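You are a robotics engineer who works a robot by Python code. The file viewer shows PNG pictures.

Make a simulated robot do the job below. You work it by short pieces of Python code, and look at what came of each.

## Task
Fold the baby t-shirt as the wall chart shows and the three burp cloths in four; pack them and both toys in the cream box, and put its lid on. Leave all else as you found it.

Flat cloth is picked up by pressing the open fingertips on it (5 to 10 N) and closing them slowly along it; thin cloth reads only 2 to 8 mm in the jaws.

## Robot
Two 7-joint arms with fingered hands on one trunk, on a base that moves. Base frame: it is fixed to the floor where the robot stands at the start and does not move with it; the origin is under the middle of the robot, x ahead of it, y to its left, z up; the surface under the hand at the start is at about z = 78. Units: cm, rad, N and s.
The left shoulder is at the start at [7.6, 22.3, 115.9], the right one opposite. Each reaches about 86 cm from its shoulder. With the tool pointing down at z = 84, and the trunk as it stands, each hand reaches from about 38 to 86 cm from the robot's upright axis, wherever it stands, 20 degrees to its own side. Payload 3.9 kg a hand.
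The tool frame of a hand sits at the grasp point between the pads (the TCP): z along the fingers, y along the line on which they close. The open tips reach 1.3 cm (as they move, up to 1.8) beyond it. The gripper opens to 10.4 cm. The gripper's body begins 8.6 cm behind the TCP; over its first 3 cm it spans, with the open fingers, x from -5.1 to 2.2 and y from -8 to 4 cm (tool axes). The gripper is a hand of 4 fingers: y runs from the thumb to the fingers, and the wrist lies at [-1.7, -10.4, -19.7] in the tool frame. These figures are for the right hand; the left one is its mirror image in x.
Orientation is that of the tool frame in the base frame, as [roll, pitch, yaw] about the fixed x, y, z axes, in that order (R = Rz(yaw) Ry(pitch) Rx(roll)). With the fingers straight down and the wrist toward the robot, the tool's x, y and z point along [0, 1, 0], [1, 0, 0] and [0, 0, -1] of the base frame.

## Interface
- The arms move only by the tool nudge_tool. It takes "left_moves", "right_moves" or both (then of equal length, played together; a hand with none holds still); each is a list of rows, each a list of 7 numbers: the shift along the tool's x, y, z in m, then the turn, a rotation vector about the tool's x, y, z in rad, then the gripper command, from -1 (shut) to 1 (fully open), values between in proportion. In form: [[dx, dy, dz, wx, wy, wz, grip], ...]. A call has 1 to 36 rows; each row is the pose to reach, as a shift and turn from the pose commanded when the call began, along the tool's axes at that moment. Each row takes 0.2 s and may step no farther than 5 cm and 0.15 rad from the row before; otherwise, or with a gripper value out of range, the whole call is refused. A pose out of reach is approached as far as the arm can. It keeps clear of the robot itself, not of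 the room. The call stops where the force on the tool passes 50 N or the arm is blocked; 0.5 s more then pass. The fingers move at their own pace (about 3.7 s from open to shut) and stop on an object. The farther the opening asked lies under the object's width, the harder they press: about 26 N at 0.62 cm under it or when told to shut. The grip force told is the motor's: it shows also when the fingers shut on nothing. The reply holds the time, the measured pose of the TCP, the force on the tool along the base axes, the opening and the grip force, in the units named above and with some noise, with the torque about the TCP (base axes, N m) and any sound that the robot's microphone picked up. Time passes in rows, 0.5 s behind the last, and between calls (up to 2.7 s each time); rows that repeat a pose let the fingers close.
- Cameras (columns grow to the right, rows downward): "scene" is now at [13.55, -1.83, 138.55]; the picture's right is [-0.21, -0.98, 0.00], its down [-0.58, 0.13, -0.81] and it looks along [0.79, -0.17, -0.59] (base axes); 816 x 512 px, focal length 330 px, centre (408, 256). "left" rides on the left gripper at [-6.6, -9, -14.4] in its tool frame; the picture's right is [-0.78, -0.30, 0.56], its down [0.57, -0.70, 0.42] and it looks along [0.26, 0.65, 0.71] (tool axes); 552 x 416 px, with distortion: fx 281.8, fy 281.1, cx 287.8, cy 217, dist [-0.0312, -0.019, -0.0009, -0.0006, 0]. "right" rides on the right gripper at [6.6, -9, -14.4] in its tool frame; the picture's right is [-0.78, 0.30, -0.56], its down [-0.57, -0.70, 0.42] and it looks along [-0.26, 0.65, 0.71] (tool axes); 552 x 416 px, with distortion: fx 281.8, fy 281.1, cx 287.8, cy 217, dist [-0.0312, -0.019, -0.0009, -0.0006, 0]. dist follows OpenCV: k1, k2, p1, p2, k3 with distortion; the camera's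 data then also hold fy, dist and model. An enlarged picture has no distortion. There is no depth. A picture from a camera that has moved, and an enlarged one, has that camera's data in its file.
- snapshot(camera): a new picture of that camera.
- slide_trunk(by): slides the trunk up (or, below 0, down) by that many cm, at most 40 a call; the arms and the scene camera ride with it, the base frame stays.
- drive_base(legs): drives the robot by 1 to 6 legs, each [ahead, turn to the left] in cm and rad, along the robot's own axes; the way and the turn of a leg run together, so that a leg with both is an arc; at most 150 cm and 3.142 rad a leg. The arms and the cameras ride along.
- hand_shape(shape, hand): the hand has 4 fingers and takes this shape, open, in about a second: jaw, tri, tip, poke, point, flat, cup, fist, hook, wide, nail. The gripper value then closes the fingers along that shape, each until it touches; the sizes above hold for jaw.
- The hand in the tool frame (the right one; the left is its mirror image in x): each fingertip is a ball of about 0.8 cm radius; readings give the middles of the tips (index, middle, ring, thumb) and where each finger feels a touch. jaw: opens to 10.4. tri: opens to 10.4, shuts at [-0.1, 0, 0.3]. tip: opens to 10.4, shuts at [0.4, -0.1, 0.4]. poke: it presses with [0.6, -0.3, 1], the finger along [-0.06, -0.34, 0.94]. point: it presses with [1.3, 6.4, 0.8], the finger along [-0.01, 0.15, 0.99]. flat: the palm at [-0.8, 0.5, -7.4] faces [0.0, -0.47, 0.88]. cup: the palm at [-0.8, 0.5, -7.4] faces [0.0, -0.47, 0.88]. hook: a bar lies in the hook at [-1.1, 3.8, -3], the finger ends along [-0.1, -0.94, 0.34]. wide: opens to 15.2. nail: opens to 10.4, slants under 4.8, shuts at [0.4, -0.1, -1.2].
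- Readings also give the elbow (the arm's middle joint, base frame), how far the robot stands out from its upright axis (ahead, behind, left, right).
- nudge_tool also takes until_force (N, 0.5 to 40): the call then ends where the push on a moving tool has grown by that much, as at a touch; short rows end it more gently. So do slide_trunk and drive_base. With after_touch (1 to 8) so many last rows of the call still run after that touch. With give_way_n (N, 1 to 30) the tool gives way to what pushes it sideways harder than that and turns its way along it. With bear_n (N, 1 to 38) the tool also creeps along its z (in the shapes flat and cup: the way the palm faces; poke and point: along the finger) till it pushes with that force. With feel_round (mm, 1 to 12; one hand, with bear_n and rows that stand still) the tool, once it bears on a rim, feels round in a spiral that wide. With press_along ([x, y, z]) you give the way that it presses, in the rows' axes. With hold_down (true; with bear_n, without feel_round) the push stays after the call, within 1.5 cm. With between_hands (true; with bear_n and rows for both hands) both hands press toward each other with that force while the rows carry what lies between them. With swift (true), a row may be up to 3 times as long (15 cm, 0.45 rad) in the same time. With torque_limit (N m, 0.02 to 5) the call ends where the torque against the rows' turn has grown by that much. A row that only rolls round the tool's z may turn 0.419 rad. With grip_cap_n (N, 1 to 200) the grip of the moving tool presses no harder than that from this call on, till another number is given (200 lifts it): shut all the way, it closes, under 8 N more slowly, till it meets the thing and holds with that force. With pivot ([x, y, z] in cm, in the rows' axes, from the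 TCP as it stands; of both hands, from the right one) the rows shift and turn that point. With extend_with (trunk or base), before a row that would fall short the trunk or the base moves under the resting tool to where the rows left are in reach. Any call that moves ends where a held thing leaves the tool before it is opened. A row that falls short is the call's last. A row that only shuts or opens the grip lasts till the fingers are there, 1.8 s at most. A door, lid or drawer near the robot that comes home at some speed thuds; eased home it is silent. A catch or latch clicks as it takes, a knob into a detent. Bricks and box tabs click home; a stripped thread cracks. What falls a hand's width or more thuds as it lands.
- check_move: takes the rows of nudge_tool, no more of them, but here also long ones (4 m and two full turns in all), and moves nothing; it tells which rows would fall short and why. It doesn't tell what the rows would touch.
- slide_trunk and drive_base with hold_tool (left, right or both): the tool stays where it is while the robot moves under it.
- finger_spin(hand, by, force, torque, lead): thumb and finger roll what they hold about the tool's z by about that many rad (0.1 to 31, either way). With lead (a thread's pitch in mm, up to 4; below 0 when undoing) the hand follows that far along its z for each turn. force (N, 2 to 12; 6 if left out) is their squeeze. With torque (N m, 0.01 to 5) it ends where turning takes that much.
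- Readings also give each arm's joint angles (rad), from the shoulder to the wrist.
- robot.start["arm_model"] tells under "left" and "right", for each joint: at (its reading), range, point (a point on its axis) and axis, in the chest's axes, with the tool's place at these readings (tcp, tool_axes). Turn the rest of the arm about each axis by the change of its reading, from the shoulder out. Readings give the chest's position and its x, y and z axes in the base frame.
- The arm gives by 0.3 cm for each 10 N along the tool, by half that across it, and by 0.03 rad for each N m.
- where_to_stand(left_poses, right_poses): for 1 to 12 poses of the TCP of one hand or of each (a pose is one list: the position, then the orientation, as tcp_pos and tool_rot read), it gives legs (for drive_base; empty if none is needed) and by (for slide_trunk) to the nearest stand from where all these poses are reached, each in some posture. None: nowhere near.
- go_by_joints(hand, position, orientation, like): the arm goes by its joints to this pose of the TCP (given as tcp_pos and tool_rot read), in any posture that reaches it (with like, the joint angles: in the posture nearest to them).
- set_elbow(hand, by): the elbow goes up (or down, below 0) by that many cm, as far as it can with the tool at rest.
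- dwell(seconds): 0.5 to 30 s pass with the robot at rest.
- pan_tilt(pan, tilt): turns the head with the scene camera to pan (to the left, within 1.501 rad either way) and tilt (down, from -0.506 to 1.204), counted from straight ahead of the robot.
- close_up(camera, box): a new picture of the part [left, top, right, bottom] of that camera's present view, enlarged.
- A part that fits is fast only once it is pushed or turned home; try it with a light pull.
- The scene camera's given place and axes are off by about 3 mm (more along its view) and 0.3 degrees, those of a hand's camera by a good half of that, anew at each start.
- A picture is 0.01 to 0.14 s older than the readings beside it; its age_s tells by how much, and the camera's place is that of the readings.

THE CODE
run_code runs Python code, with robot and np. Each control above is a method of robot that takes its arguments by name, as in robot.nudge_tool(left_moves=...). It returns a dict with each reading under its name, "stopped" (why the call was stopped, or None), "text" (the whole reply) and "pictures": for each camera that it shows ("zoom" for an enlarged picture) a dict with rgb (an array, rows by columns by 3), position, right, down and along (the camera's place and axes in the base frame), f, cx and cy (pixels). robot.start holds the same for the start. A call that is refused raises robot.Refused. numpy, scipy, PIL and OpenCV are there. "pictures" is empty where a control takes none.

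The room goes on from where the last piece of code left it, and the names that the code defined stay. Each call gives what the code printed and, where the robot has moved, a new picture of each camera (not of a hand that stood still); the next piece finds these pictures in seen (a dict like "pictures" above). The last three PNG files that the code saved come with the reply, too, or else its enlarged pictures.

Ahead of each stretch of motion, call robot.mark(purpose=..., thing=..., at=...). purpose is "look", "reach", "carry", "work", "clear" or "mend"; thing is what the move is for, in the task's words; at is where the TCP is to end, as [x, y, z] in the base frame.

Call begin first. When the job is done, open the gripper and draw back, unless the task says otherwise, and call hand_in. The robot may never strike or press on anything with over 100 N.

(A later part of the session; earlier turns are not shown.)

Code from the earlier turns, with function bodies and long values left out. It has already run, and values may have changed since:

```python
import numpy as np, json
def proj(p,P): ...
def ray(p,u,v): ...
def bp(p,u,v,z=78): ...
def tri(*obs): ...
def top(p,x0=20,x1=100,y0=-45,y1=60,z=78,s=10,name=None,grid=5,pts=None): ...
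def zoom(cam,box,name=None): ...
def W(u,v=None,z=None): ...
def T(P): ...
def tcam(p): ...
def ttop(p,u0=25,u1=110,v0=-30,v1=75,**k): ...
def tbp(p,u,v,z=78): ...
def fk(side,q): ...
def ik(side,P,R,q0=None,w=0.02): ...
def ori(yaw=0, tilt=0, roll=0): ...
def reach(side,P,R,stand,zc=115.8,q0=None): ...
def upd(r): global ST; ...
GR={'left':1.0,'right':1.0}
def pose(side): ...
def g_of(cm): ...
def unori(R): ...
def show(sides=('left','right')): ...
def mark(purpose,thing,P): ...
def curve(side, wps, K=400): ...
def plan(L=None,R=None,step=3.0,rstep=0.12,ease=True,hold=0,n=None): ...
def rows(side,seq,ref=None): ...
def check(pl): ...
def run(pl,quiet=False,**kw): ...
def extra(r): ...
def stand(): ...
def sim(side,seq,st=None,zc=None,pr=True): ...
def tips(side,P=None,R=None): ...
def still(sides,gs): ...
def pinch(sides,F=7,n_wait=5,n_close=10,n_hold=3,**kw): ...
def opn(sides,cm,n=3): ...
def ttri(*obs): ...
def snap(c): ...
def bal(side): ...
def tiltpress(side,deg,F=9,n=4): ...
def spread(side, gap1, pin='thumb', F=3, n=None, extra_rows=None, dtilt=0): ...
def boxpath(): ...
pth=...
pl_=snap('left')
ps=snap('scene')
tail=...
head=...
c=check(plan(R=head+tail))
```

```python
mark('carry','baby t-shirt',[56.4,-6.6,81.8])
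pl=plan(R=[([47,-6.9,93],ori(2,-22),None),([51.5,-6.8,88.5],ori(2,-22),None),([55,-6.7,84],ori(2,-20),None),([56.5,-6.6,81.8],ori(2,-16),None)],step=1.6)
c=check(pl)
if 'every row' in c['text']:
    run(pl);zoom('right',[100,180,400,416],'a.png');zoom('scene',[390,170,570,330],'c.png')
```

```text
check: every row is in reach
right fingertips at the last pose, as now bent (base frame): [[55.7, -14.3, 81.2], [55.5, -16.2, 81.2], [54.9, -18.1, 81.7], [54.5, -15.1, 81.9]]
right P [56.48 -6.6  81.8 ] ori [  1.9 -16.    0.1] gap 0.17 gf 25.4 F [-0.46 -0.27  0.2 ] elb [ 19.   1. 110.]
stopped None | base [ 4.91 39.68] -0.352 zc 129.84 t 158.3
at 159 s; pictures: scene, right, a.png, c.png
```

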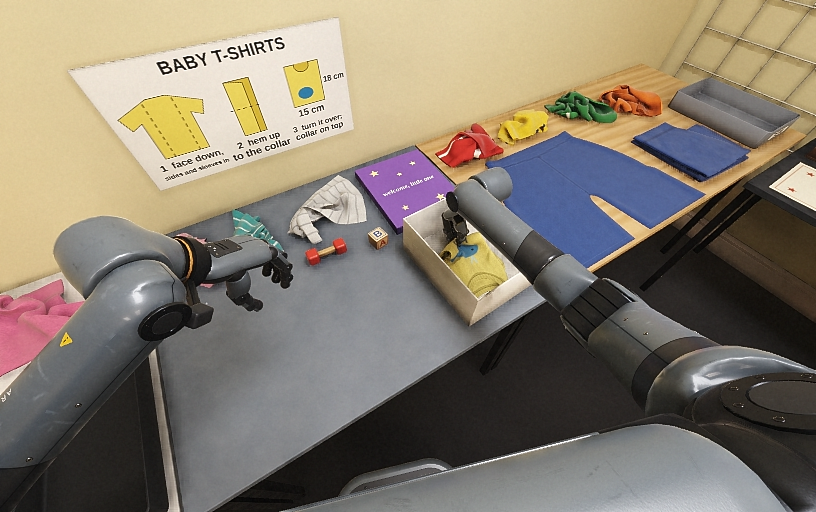

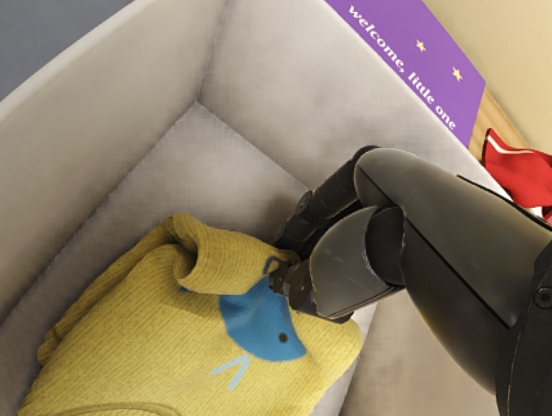

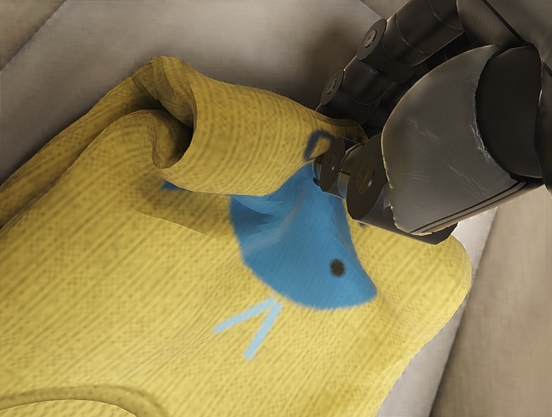

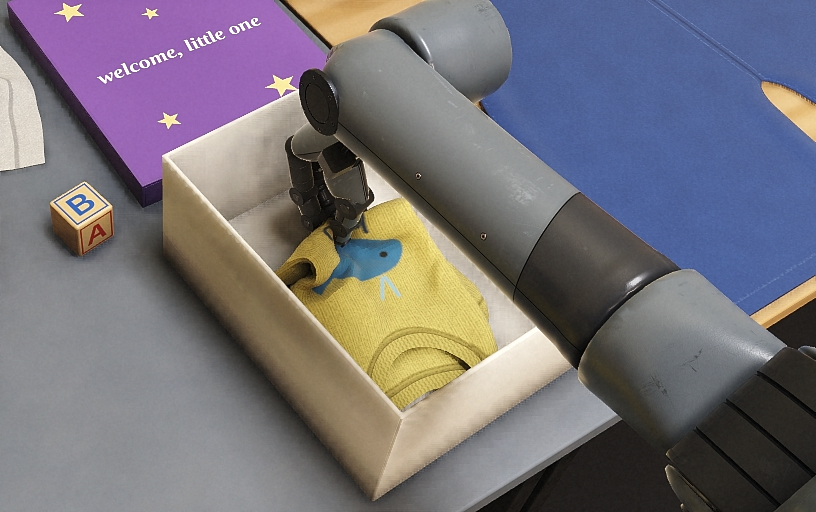

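```python
mark('clear','baby t-shirt',[52,-5,93])
opn(['right'],2.4,1)
run(plan(R=[([57.2,-6.6,84],ori(2,-14),None),([56,-6.5,88],ori(2,-8),None),([52,-6,93],ori(10,0),g_of(0.6))],step=2.0))
z=zoom('scene',[390,170,570,330],'c.png');ttop(z,34,70,-24,10,s=24,name='b.png',z=80,grid=2);ttop(snap('right'),34,70,-24,10,s=24,name='a.png',z=80,grid=2)
```

```text
right P [57.03 -6.58 85.12] ori [  1.8 -12.2  -0.1] gap 2.16 gf 0.0 F [-0.02  0.1  -0.3 ] elb [ 17.  -0. 109.]
stopped stopped in row 3 (right hand): the held thing left the tool; the commanded pose is now the measured one | base [ 4.91 39.68] -0.352 zc 129.84 t 162.3
at 163 s; pictures: scene, right, c.png, b.png, a.png
```

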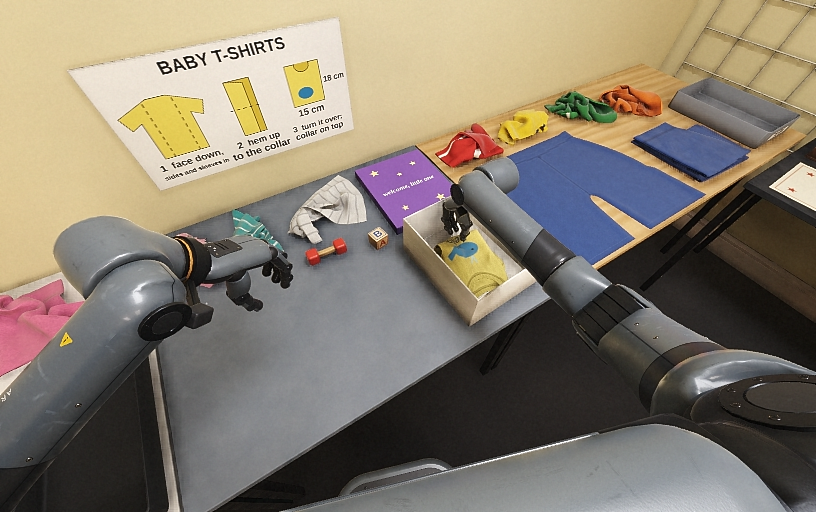

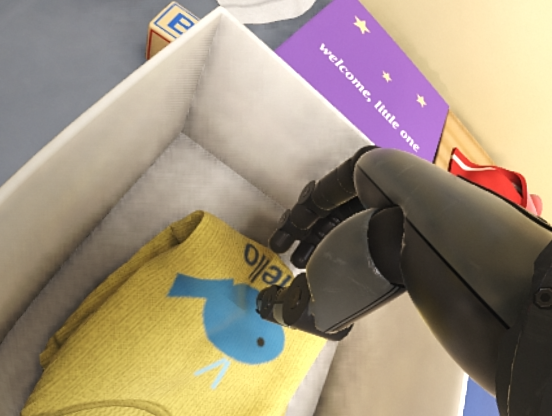

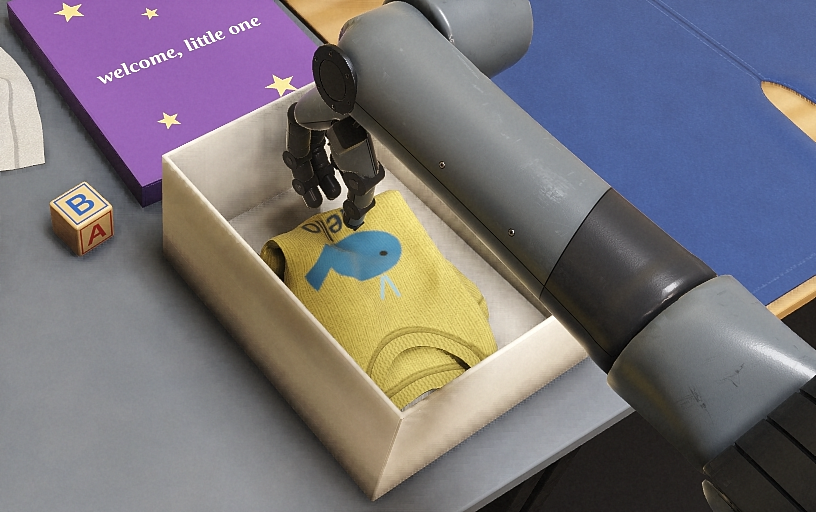

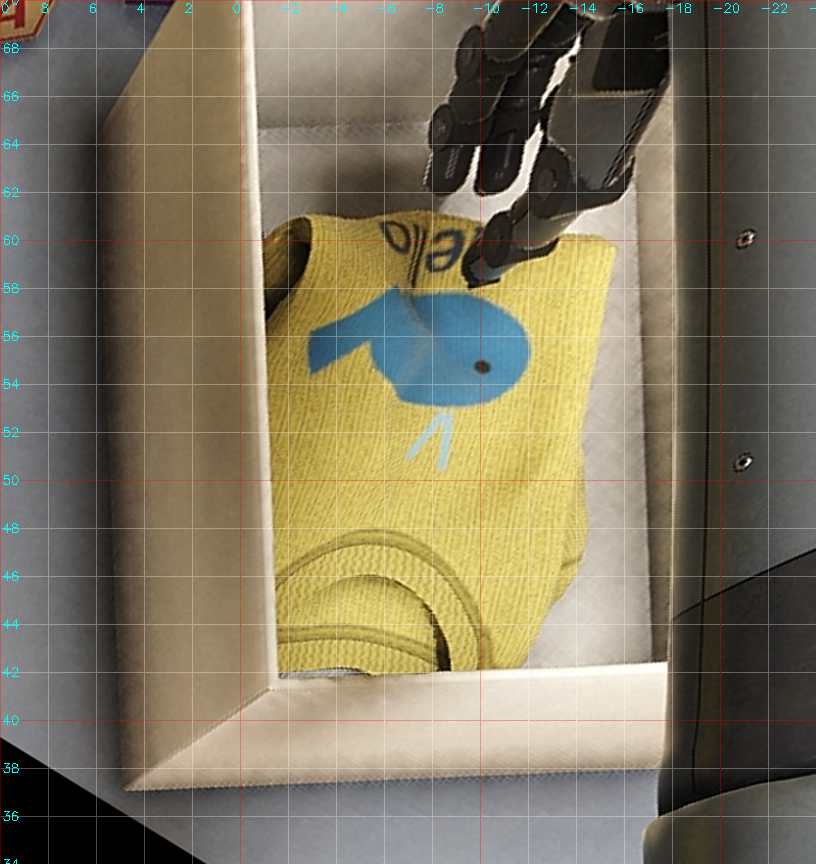

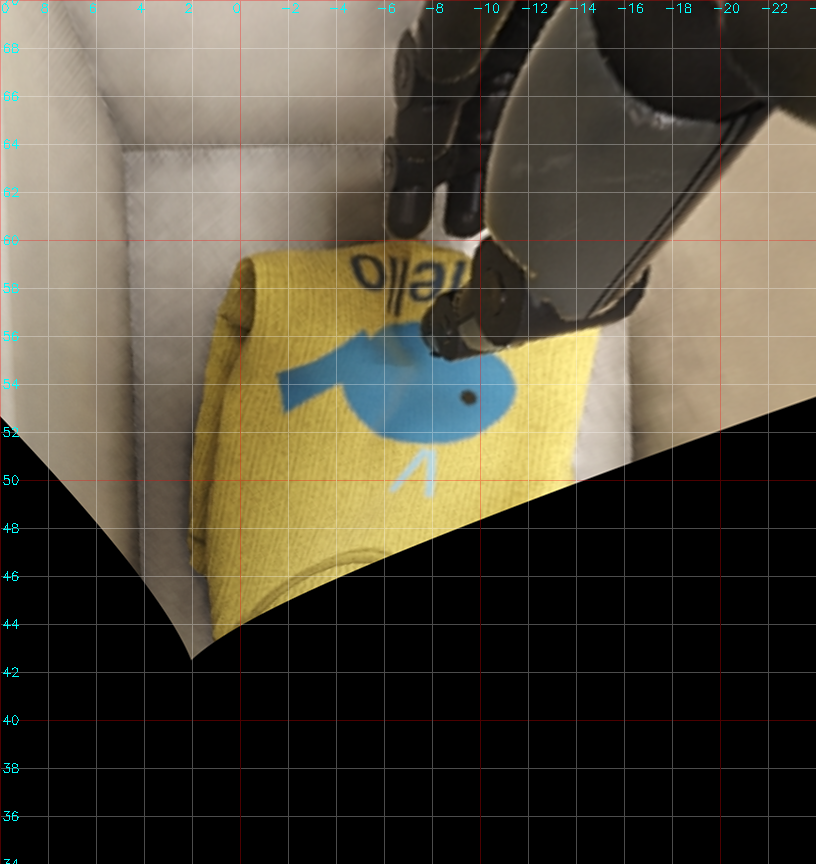

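```python
GR['right']=g_of(2.2)
mark('clear','baby t-shirt',[50,-7,95])
run(plan(R=[([55,-6.6,90],ori(2,-8),None),([50,-7.5,95],ori(2,-8),g_of(4.2))],step=2.5))
pr=snap('right');z=zoom('right',[60,170,380,416],'c.png');ttop(pr,34,70,-24,10,s=24,name='a.png',z=80,grid=2)
zs=zoom('scene',[390,170,570,330],'b.png')
```

```text
right P [50.04 -7.48 94.99] ori [ 1.7 -8.  -0.1] gap 3.92 gf 0.0 F [-0.08 -0.11 -0.1 ] elb [  9.  -3. 109.]
stopped None | base [ 4.91 39.68] -0.352 zc 129.84 t 164.4
at 164 s; pictures: scene, right, c.png, a.png, b.png
```

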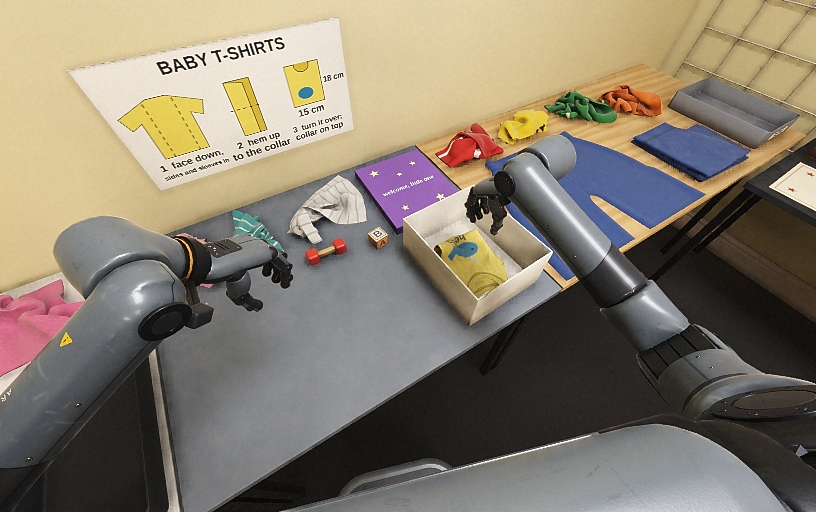

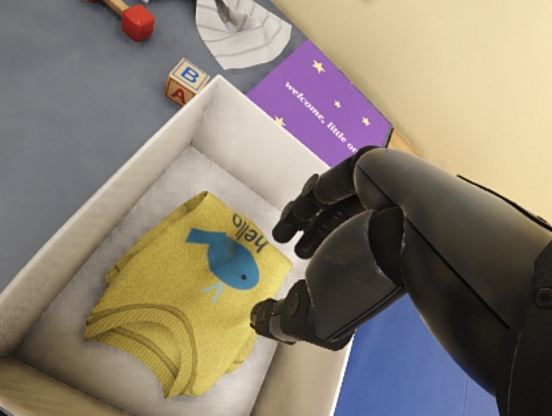

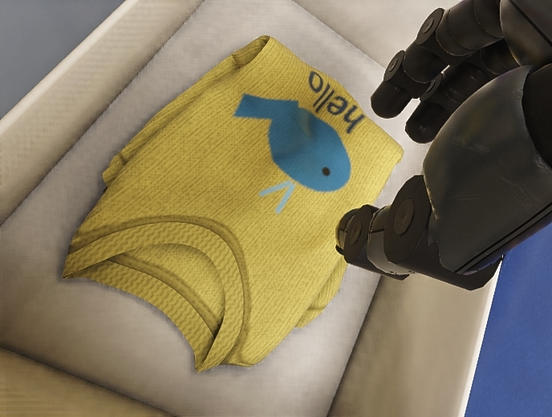

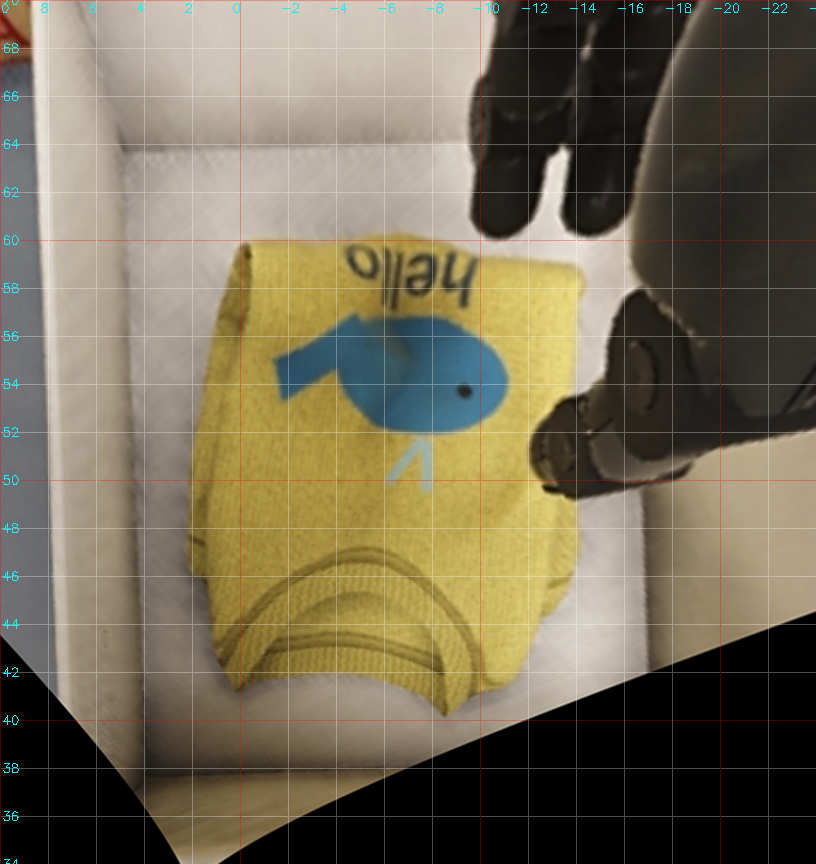

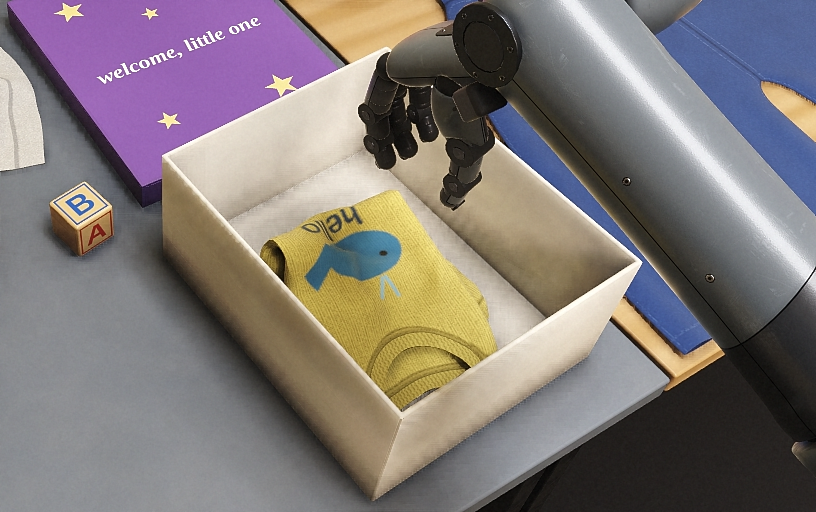

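```python
WA=zoom('scene',[275,165,385,250],'a.png')
WB=zoom('right',[170,0,320,90],'b.png')
WC=zoom('left',[110,280,250,416],'c.png')
```

```text
at 164 s; pictures: a.png, b.png, c.png
```

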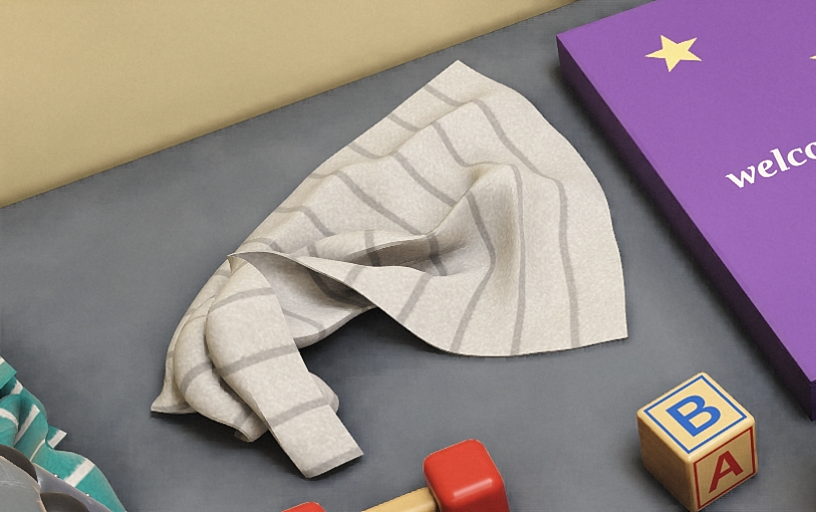

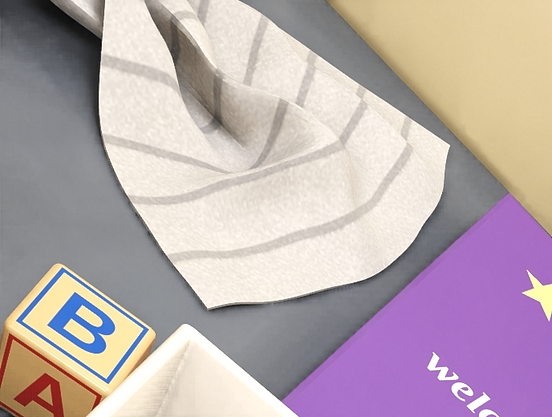

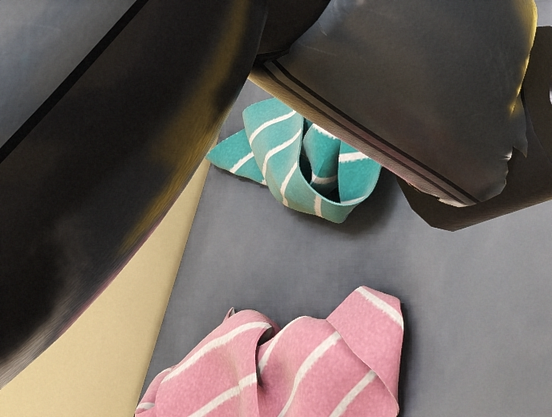

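```python
mark('reach','burp cloth (white)',[82,11,86])
upd(robot.drive_base(legs=[[4.5,0.352]]));show()
upd(robot.pan_tilt(pan=0,tilt=0.85))
upd(robot.slide_trunk(by=-7));show()
PA=zoom('scene',[300,130,460,230],'a.png');WD=zoom('right',[170,110,400,290],'b.png')
```

```text
left P [ 53.78  53.92 104.02] ori [-42.    0.3  -0.2] gap 3.39 gf 0.0 F [-0.03  0.2  -0.1 ] elb [ 22.  83. 111.]
right P [68.04 10.13 94.98] ori [22.4 -7.9  0. ] gap 3.95 gf 0.0 F [ 0.11 -0.08 -0.1 ] elb [ 28.  -0. 109.]
stopped None | base [ 9.37 39.03] 0.005 zc 129.84 t 166.3
left P [53.75 53.91 97.14] ori [-42.    0.3  -0.2] gap 3.39 gf 0.0 F [-0.21  0.07 -0.3 ] elb [ 22.  83. 104.]
right P [68.02 10.09 88.1 ] ori [22.4 -7.8  0. ] gap 3.95 gf 0.0 F [ 0.08  0.11 -0.6 ] elb [ 28.  -0. 102.]
stopped None | base [ 9.37 39.03] 0.006 zc 122.86 t 168.9
at 169 s; pictures: scene, right, left, a.png, b.png
```

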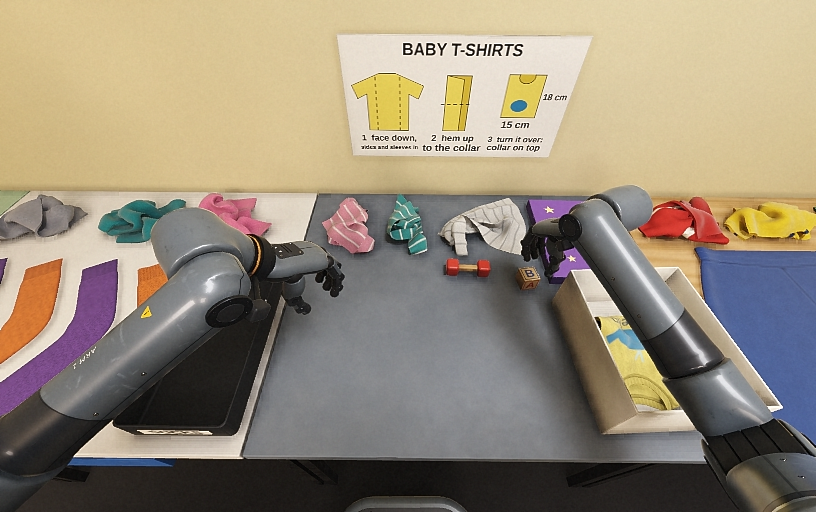

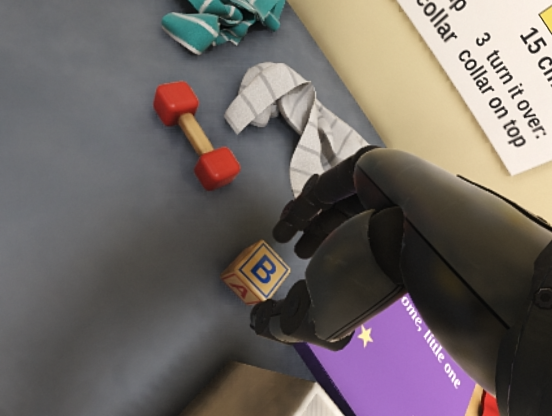

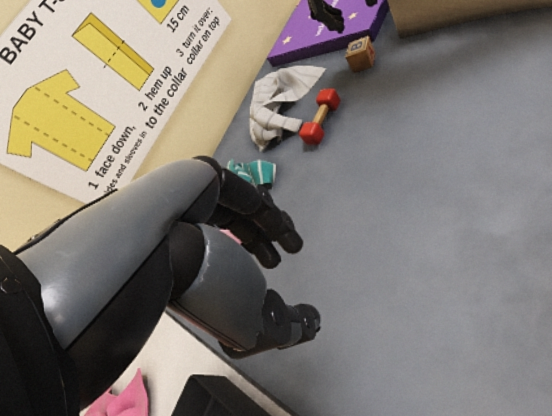

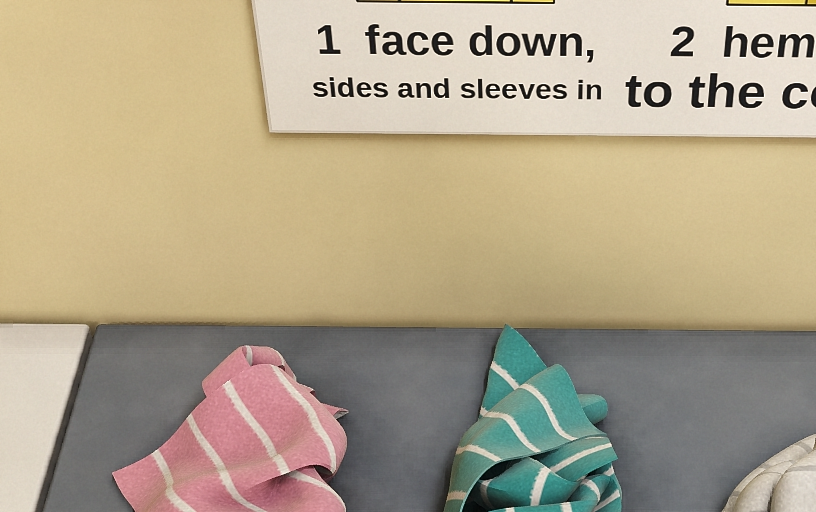

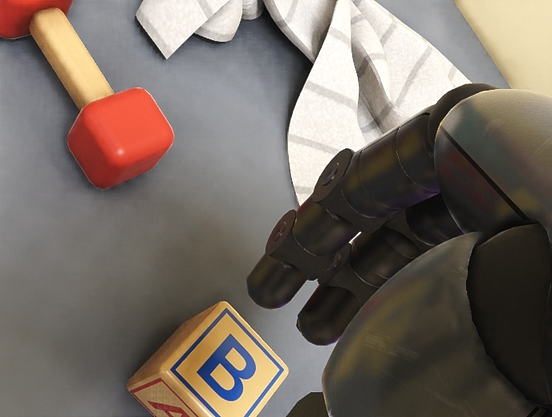

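```python
print(tbp(WB,208,309,78.2),tbp(WA,627,337,78.2),ttri((WB,208,309),(WA,627,337)))
print('B',tbp(WB,449,146,78.2),tbp(WA,459,60,78.2))
mark('reach','burp cloth (white)',[82.4,10.6,81])
pl=plan(R=[([78,10.4,87],ori(17,-2),g_of(3.2)),([82.3,10.6,81.5],ori(15,0),g_of(3.2))],step=2.5)
c=check(pl)
if 'every row' in c['text']:
    run(pl);ttop(snap('right'),72,96,0,26,s=32,name='a.png',z=78.2,grid=2,pts=tips('right'))
```

```text
[80.03  9.25 78.2 ] [80.76  9.04 78.2 ] (array([80.31,  9.21, 78.31]), array([0.27, 0.27]))
B [103.85   7.52  78.2 ] [104.71   7.3   78.2 ]
check: every row is in reach
right fingertips at the last pose, as now bent (base frame): [[85.6, -0.7, 81.0], [85.8, -2.7, 81.0], [86.1, -4.8, 81.3], [79.9, -2.3, 81.1]]
right P [82.28 10.6  81.41] ori [15.  -0.1 -0.1] gap 3.11 gf 0.1 F [-0.18 -0.13 -0.1 ] elb [ 38.   7. 105.]
stopped None | base [ 9.37 39.03] 0.006 zc 122.86 t 171.1
at 171 s; pictures: scene, right, a.png
```

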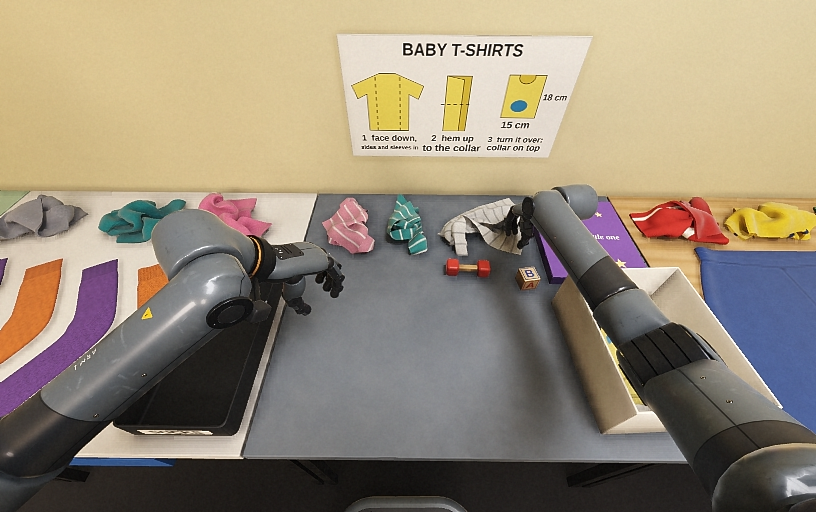

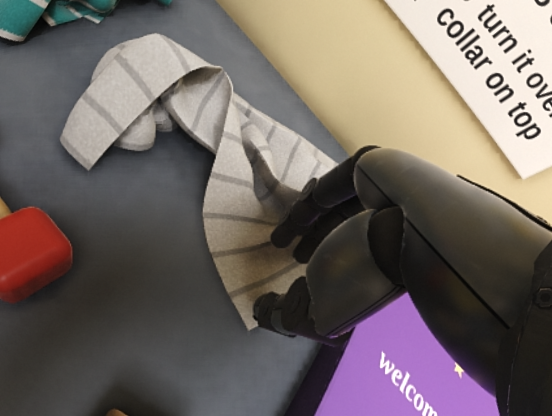

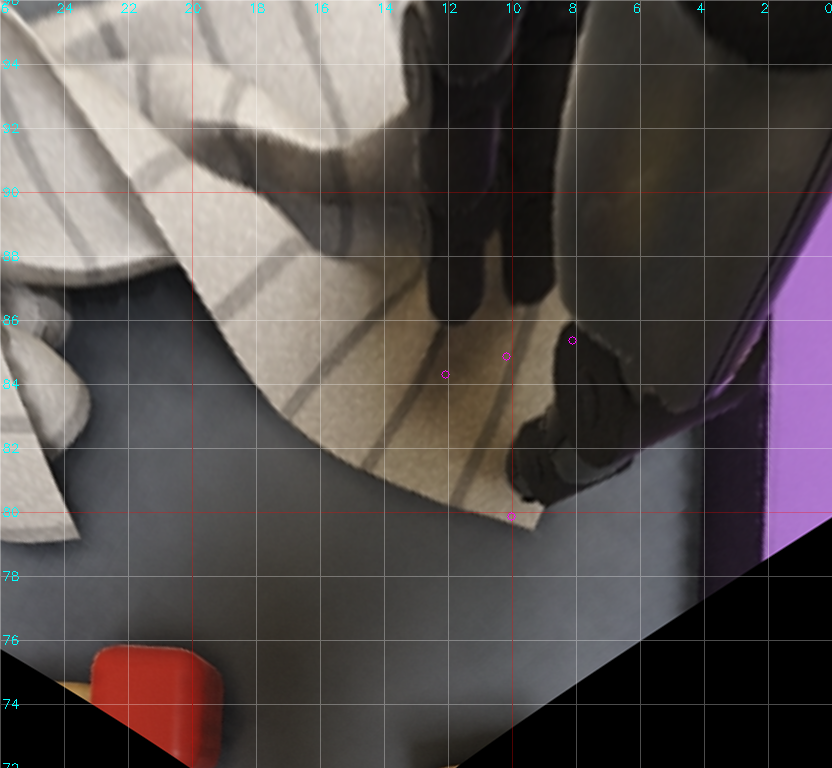

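```python
mark('reach','burp cloth (white)',[82.7,10.3,79.3])
run(plan(R=[([82.7,10.3,79.6],ori(15,-0.5),None)],step=1.0,ease=False))
r=pinch(['right'],6,n_wait=4,n_close=7,n_hold=2);bal('right')
zoom('right',[180,200,360,350],'a.png')
mark('carry','burp cloth (white)',[82,12,87])
run(plan(R=[([82.7,10.5,82],ori(15,0),None),([82.5,12,87],ori(15,0),None)],step=2.2))
```

```text
right P [82.64 10.27 79.55] ori [15.  -0.7  0. ] gap 3.11 gf 0.2 F [ 0.36 -0.35  0.  ] elb [ 39.   8. 105.]
stopped None | base [ 9.37 39.03] 0.006 zc 122.86 t 172.1
right P [82.83 10.35 79.1 ] ori [15.  -0.2 -0.1] gap 0.56 gf 26.1 F [0.59 0.09 6.6 ] elb [ 39.   8. 105.]
stopped None | base [ 9.37 39.03] 0.006 zc 122.89 t 175.6
{'left_mean force': [-0.01, 0.08, -0.03], 'right_mean force': [0.62, -0.09, 4.69], "right joints allow a turn about the tool's z of": [1.222, -0.349]}
right Fz 6.6 centre of push in tool x,y [1.3 0.8] {} [[0.86, 0.81, 0.3], [-1.15, 1.01, 0.2], [-3.05, 0.54, 0.01], [-0.01, -0.33, 0.02]]
right P [82.38 11.89 86.52] ori [15.  -0.3  0.4] gap 0.53 gf 25.5 F [-0.04 -0.41 -0.3 ] elb [ 38.   6. 105.]
stopped None | base [ 9.37 39.03] 0.006 zc 122.87 t 177.5
at 178 s; pictures: scene, right, a.png
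```

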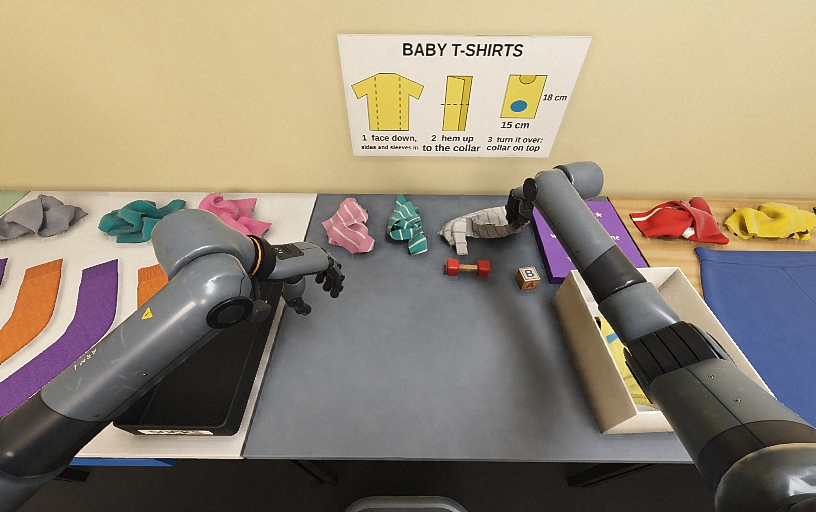

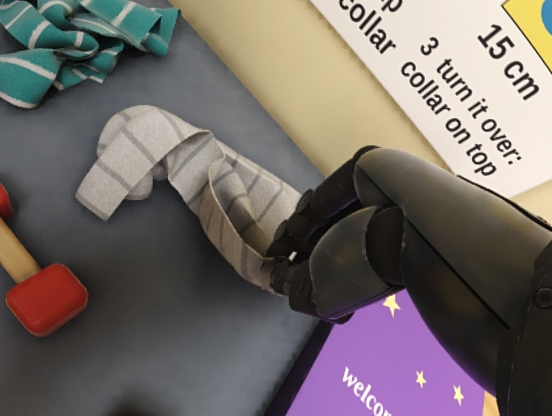

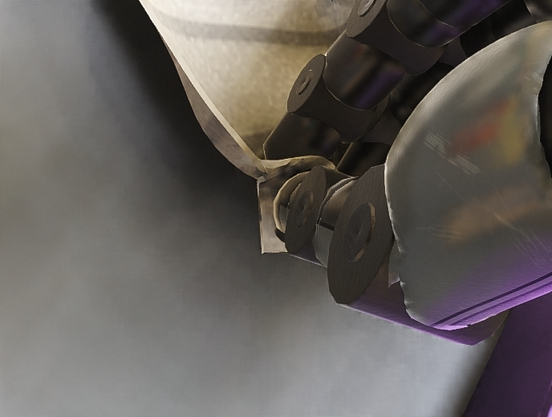

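```python
mark('carry','burp cloth (white)',[60,35,119])
pl=plan(R=[([83,17,103],ori(15,12),None),([81,21,119],ori(15,25),None),([70,28,121],ori(20,25),None),([60,35,119],ori(25,25),None)],step=3.2)
c=check(pl)
if 'every row' in c['text']:
    run(pl);zs=zoom('scene',[320,150,560,380],'a.png');zl=zoom('left',[250,0,552,230],'b.png')
```

```text
check: every row is in reach
right fingertips at the last pose, as now bent (base frame): [[65.4, 26.8, 119.1], [65.9, 24.9, 119.2], [66.0, 23.0, 119.2], [64.4, 25.5, 118.9]]
right P [ 59.99  35.15 118.94] ori [25.  24.8  0.1] gap 0.5 gf 25.7 F [-0.12 -0.52 -0.1 ] elb [ 37.   8. 103.]
stopped None | base [ 9.37 39.03] 0.006 zc 122.87 t 182.3
at 183 s; pictures: scene, right, a.png, b.png
```

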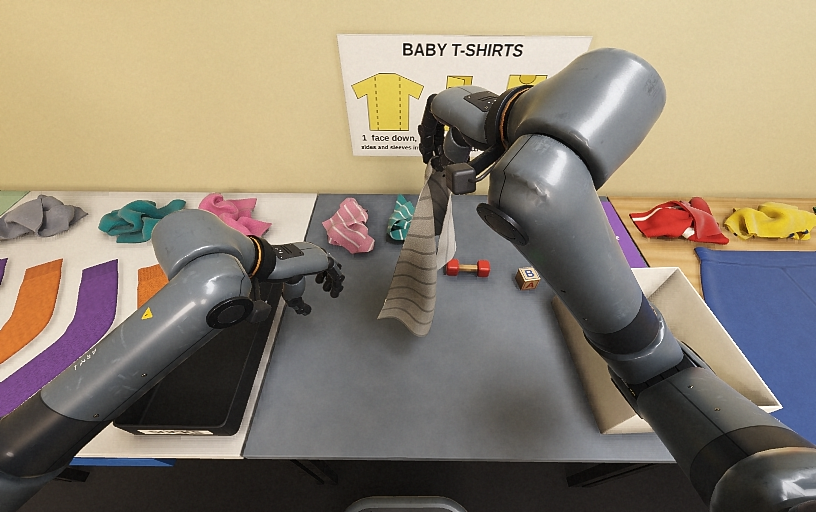

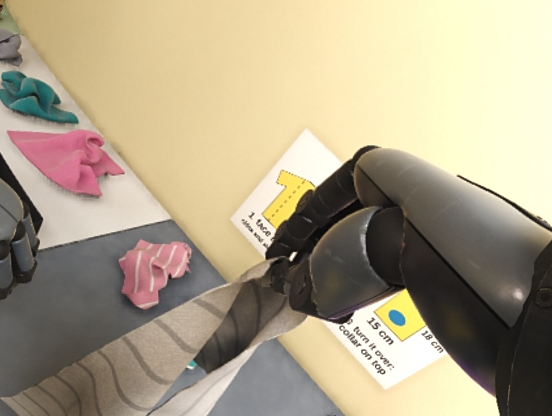

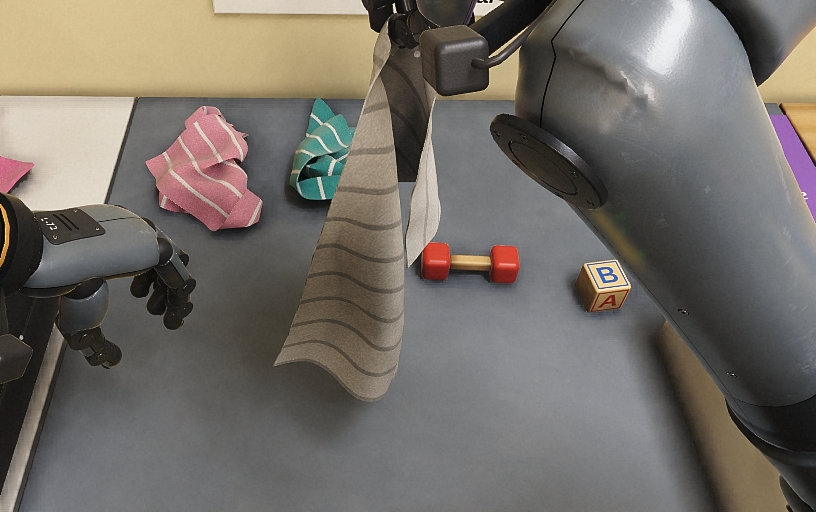

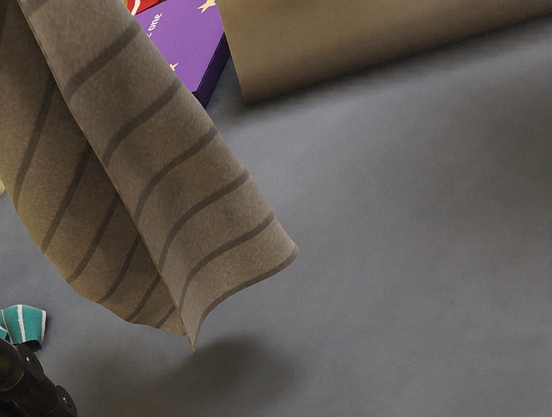

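```python
C=ttri((zs,275,365),(zl,193,351));print('C',C,np.linalg.norm(C[0]-pose('right')[0]))
print('curl',ttri((zs,385,398),(zl,297,252)))
zl2=zoom('left',[200,0,420,220],'b.png');zr=zoom('right',[0,220,330,416],'c.png')
```

```text
C (array([53.91, 44.24, 91.52]), array([0.2, 0.2])) 29.520699308036683
curl (array([51.77, 35.31, 88.84]), array([0.78, 0.78]))
at 187 s; pictures: b.png, c.png
```

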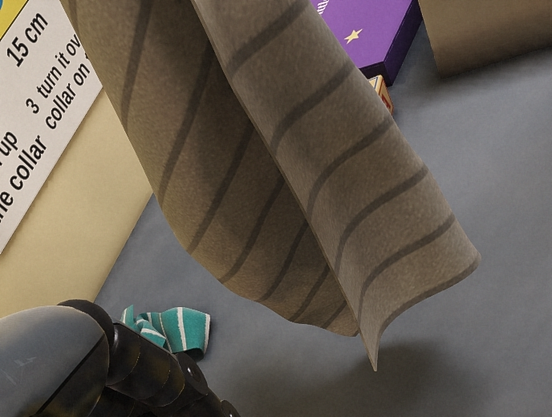

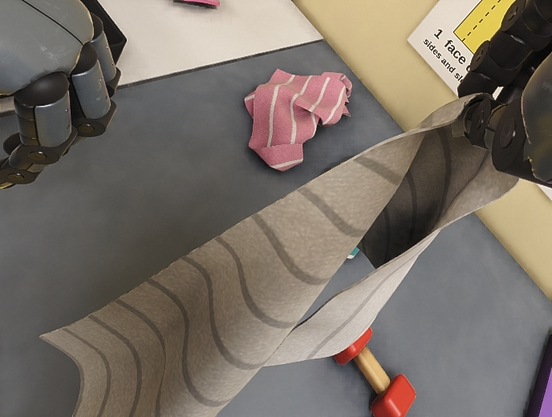

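```python
mark('reach','burp cloth (white)',[54.3,47.5,94])
RL=ori(0,0,-65)
pl=plan(L=[([54,53,96.5],ori(-15,0,-45),g_of(5)),([54.3,48,94.5],RL,g_of(5))],step=2.5,rstep=0.13)
c=check(pl)
if 'every row' in c['text']:
    run(pl);zs=zoom('scene',[330,250,470,350],'a.png');zl=zoom('left',[170,130,420,400],'b.png')
```

```text
check: every row is in reach
left fingertips at the last pose, as now bent (base frame): [[63.3, 38.0, 95.2], [63.4, 38.9, 93.4], [63.7, 40.1, 91.6], [58.2, 39.3, 94.4]]
left P [54.33 48.01 94.56] ori [ -0.1   0.  -64.8] gap 4.84 gf 0.2 F [0.17 0.23 0.4 ] elb [ 9. 72. 97.]
stopped None | base [ 9.37 39.03] 0.006 zc 122.87 t 190.5
at 190 s; pictures: scene, left, a.png, b.png
```

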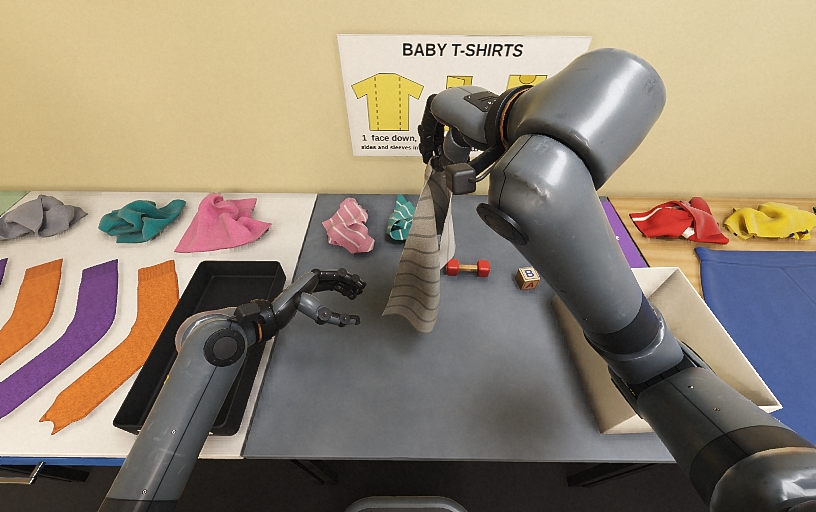

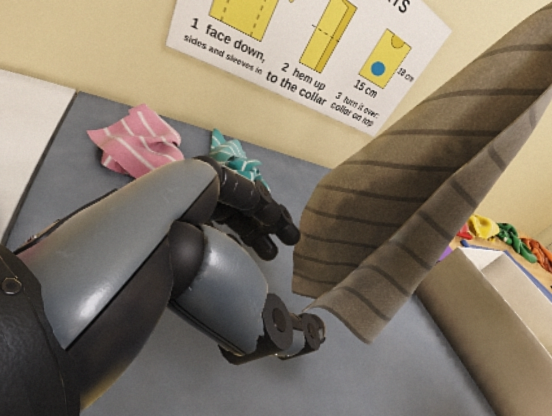

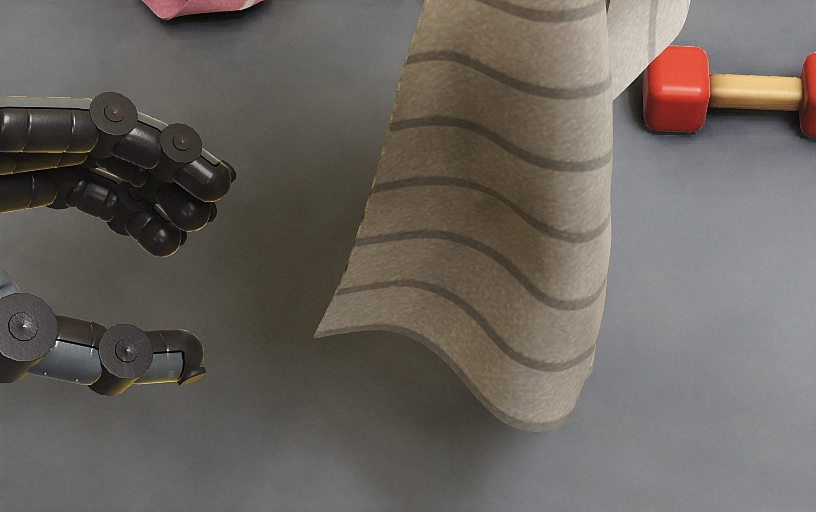

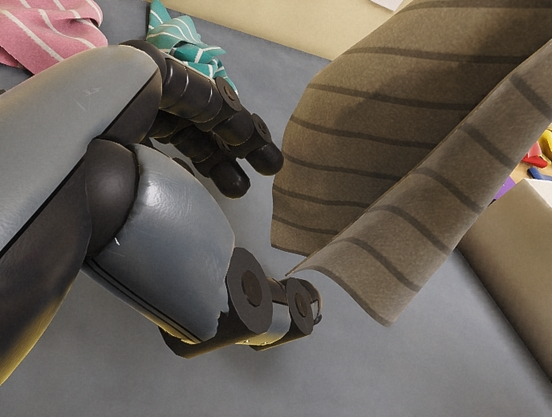

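```python
print('C',ttri((zs,314,337),(zl,285,277)),'s1',ttri((zs,337,293),(zl,335,238)),'s2',ttri((zs,355,245),(zl,367,208)),'edge',ttri((zs,385,327),(zl,325,272)))
zs2=zoom('scene',[330,250,470,350],'a.png');zl2=zoom('left',[170,130,420,400],'b.png')
print(tips('left'))
```

```text
C (array([54.37, 44.11, 89.93]), array([0.29, 0.29])) s1 (array([54.36, 43.07, 93.26]), array([0.1, 0.1])) s2 (array([54.79, 42.36, 95.4 ]), array([0.21, 0.21])) edge (array([54.48, 41.51, 90.27]), array([0.39, 0.39]))
[[57.52584188 47.23106634 95.29055296]
 [57.62737139 48.08244933 93.4809014 ]
 [57.60950529 49.40235728 91.615312  ]
 [51.03673825 47.76825512 94.39950733]]
at 190 s; pictures: a.png, b.png
```

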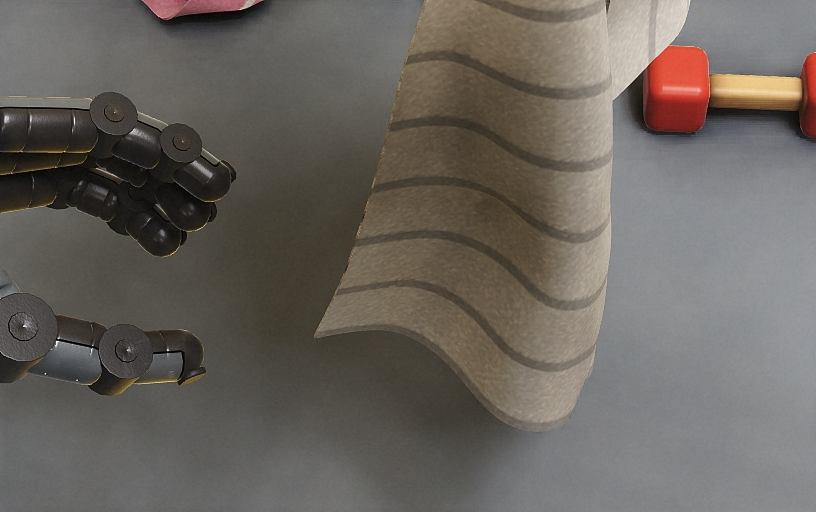

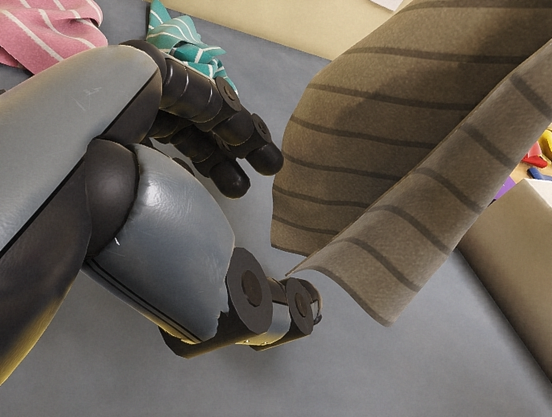

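```python
mark('reach','burp cloth (white)',[54.4,42.2,92.1])
run(plan(L=[([54.4,45.5,93.3],RL,g_of(4)),([54.4,42.2,92.1],RL,g_of(3.6))],step=1.5))
zoom('left',[200,180,380,340],'a.png')
def shut(sides,n=2):
    r=upd(robot.nudge_tool(**still(sides,[-1]*n)))
    for s in sides: GR[s]=-1.0
    show(sides);return r
shut(['left'],1)
zs=zoom('scene',[330,250,470,350],'c.png');zl=zoom('left',[200,180,380,340],'b.png')
```

```text
left P [54.42 42.2  92.1 ] ori [ -0.2   0.  -65.2] gap 3.78 gf 0.0 F [0.28 0.14 0.5 ] elb [10. 68. 95.]
stopped None | base [ 9.37 39.03] 0.006 zc 122.85 t 192.3
left P [54.41 42.2  92.11] ori [ -0.2   0.  -65.2] gap 0.0 gf 26.1 F [0.28 0.14 0.7 ] elb [10. 68. 95.]
stopped None | base [ 9.37 39.03] 0.006 zc 122.85 t 195.0
at 196 s; pictures: scene, left, a.png, c.png, b.png
```

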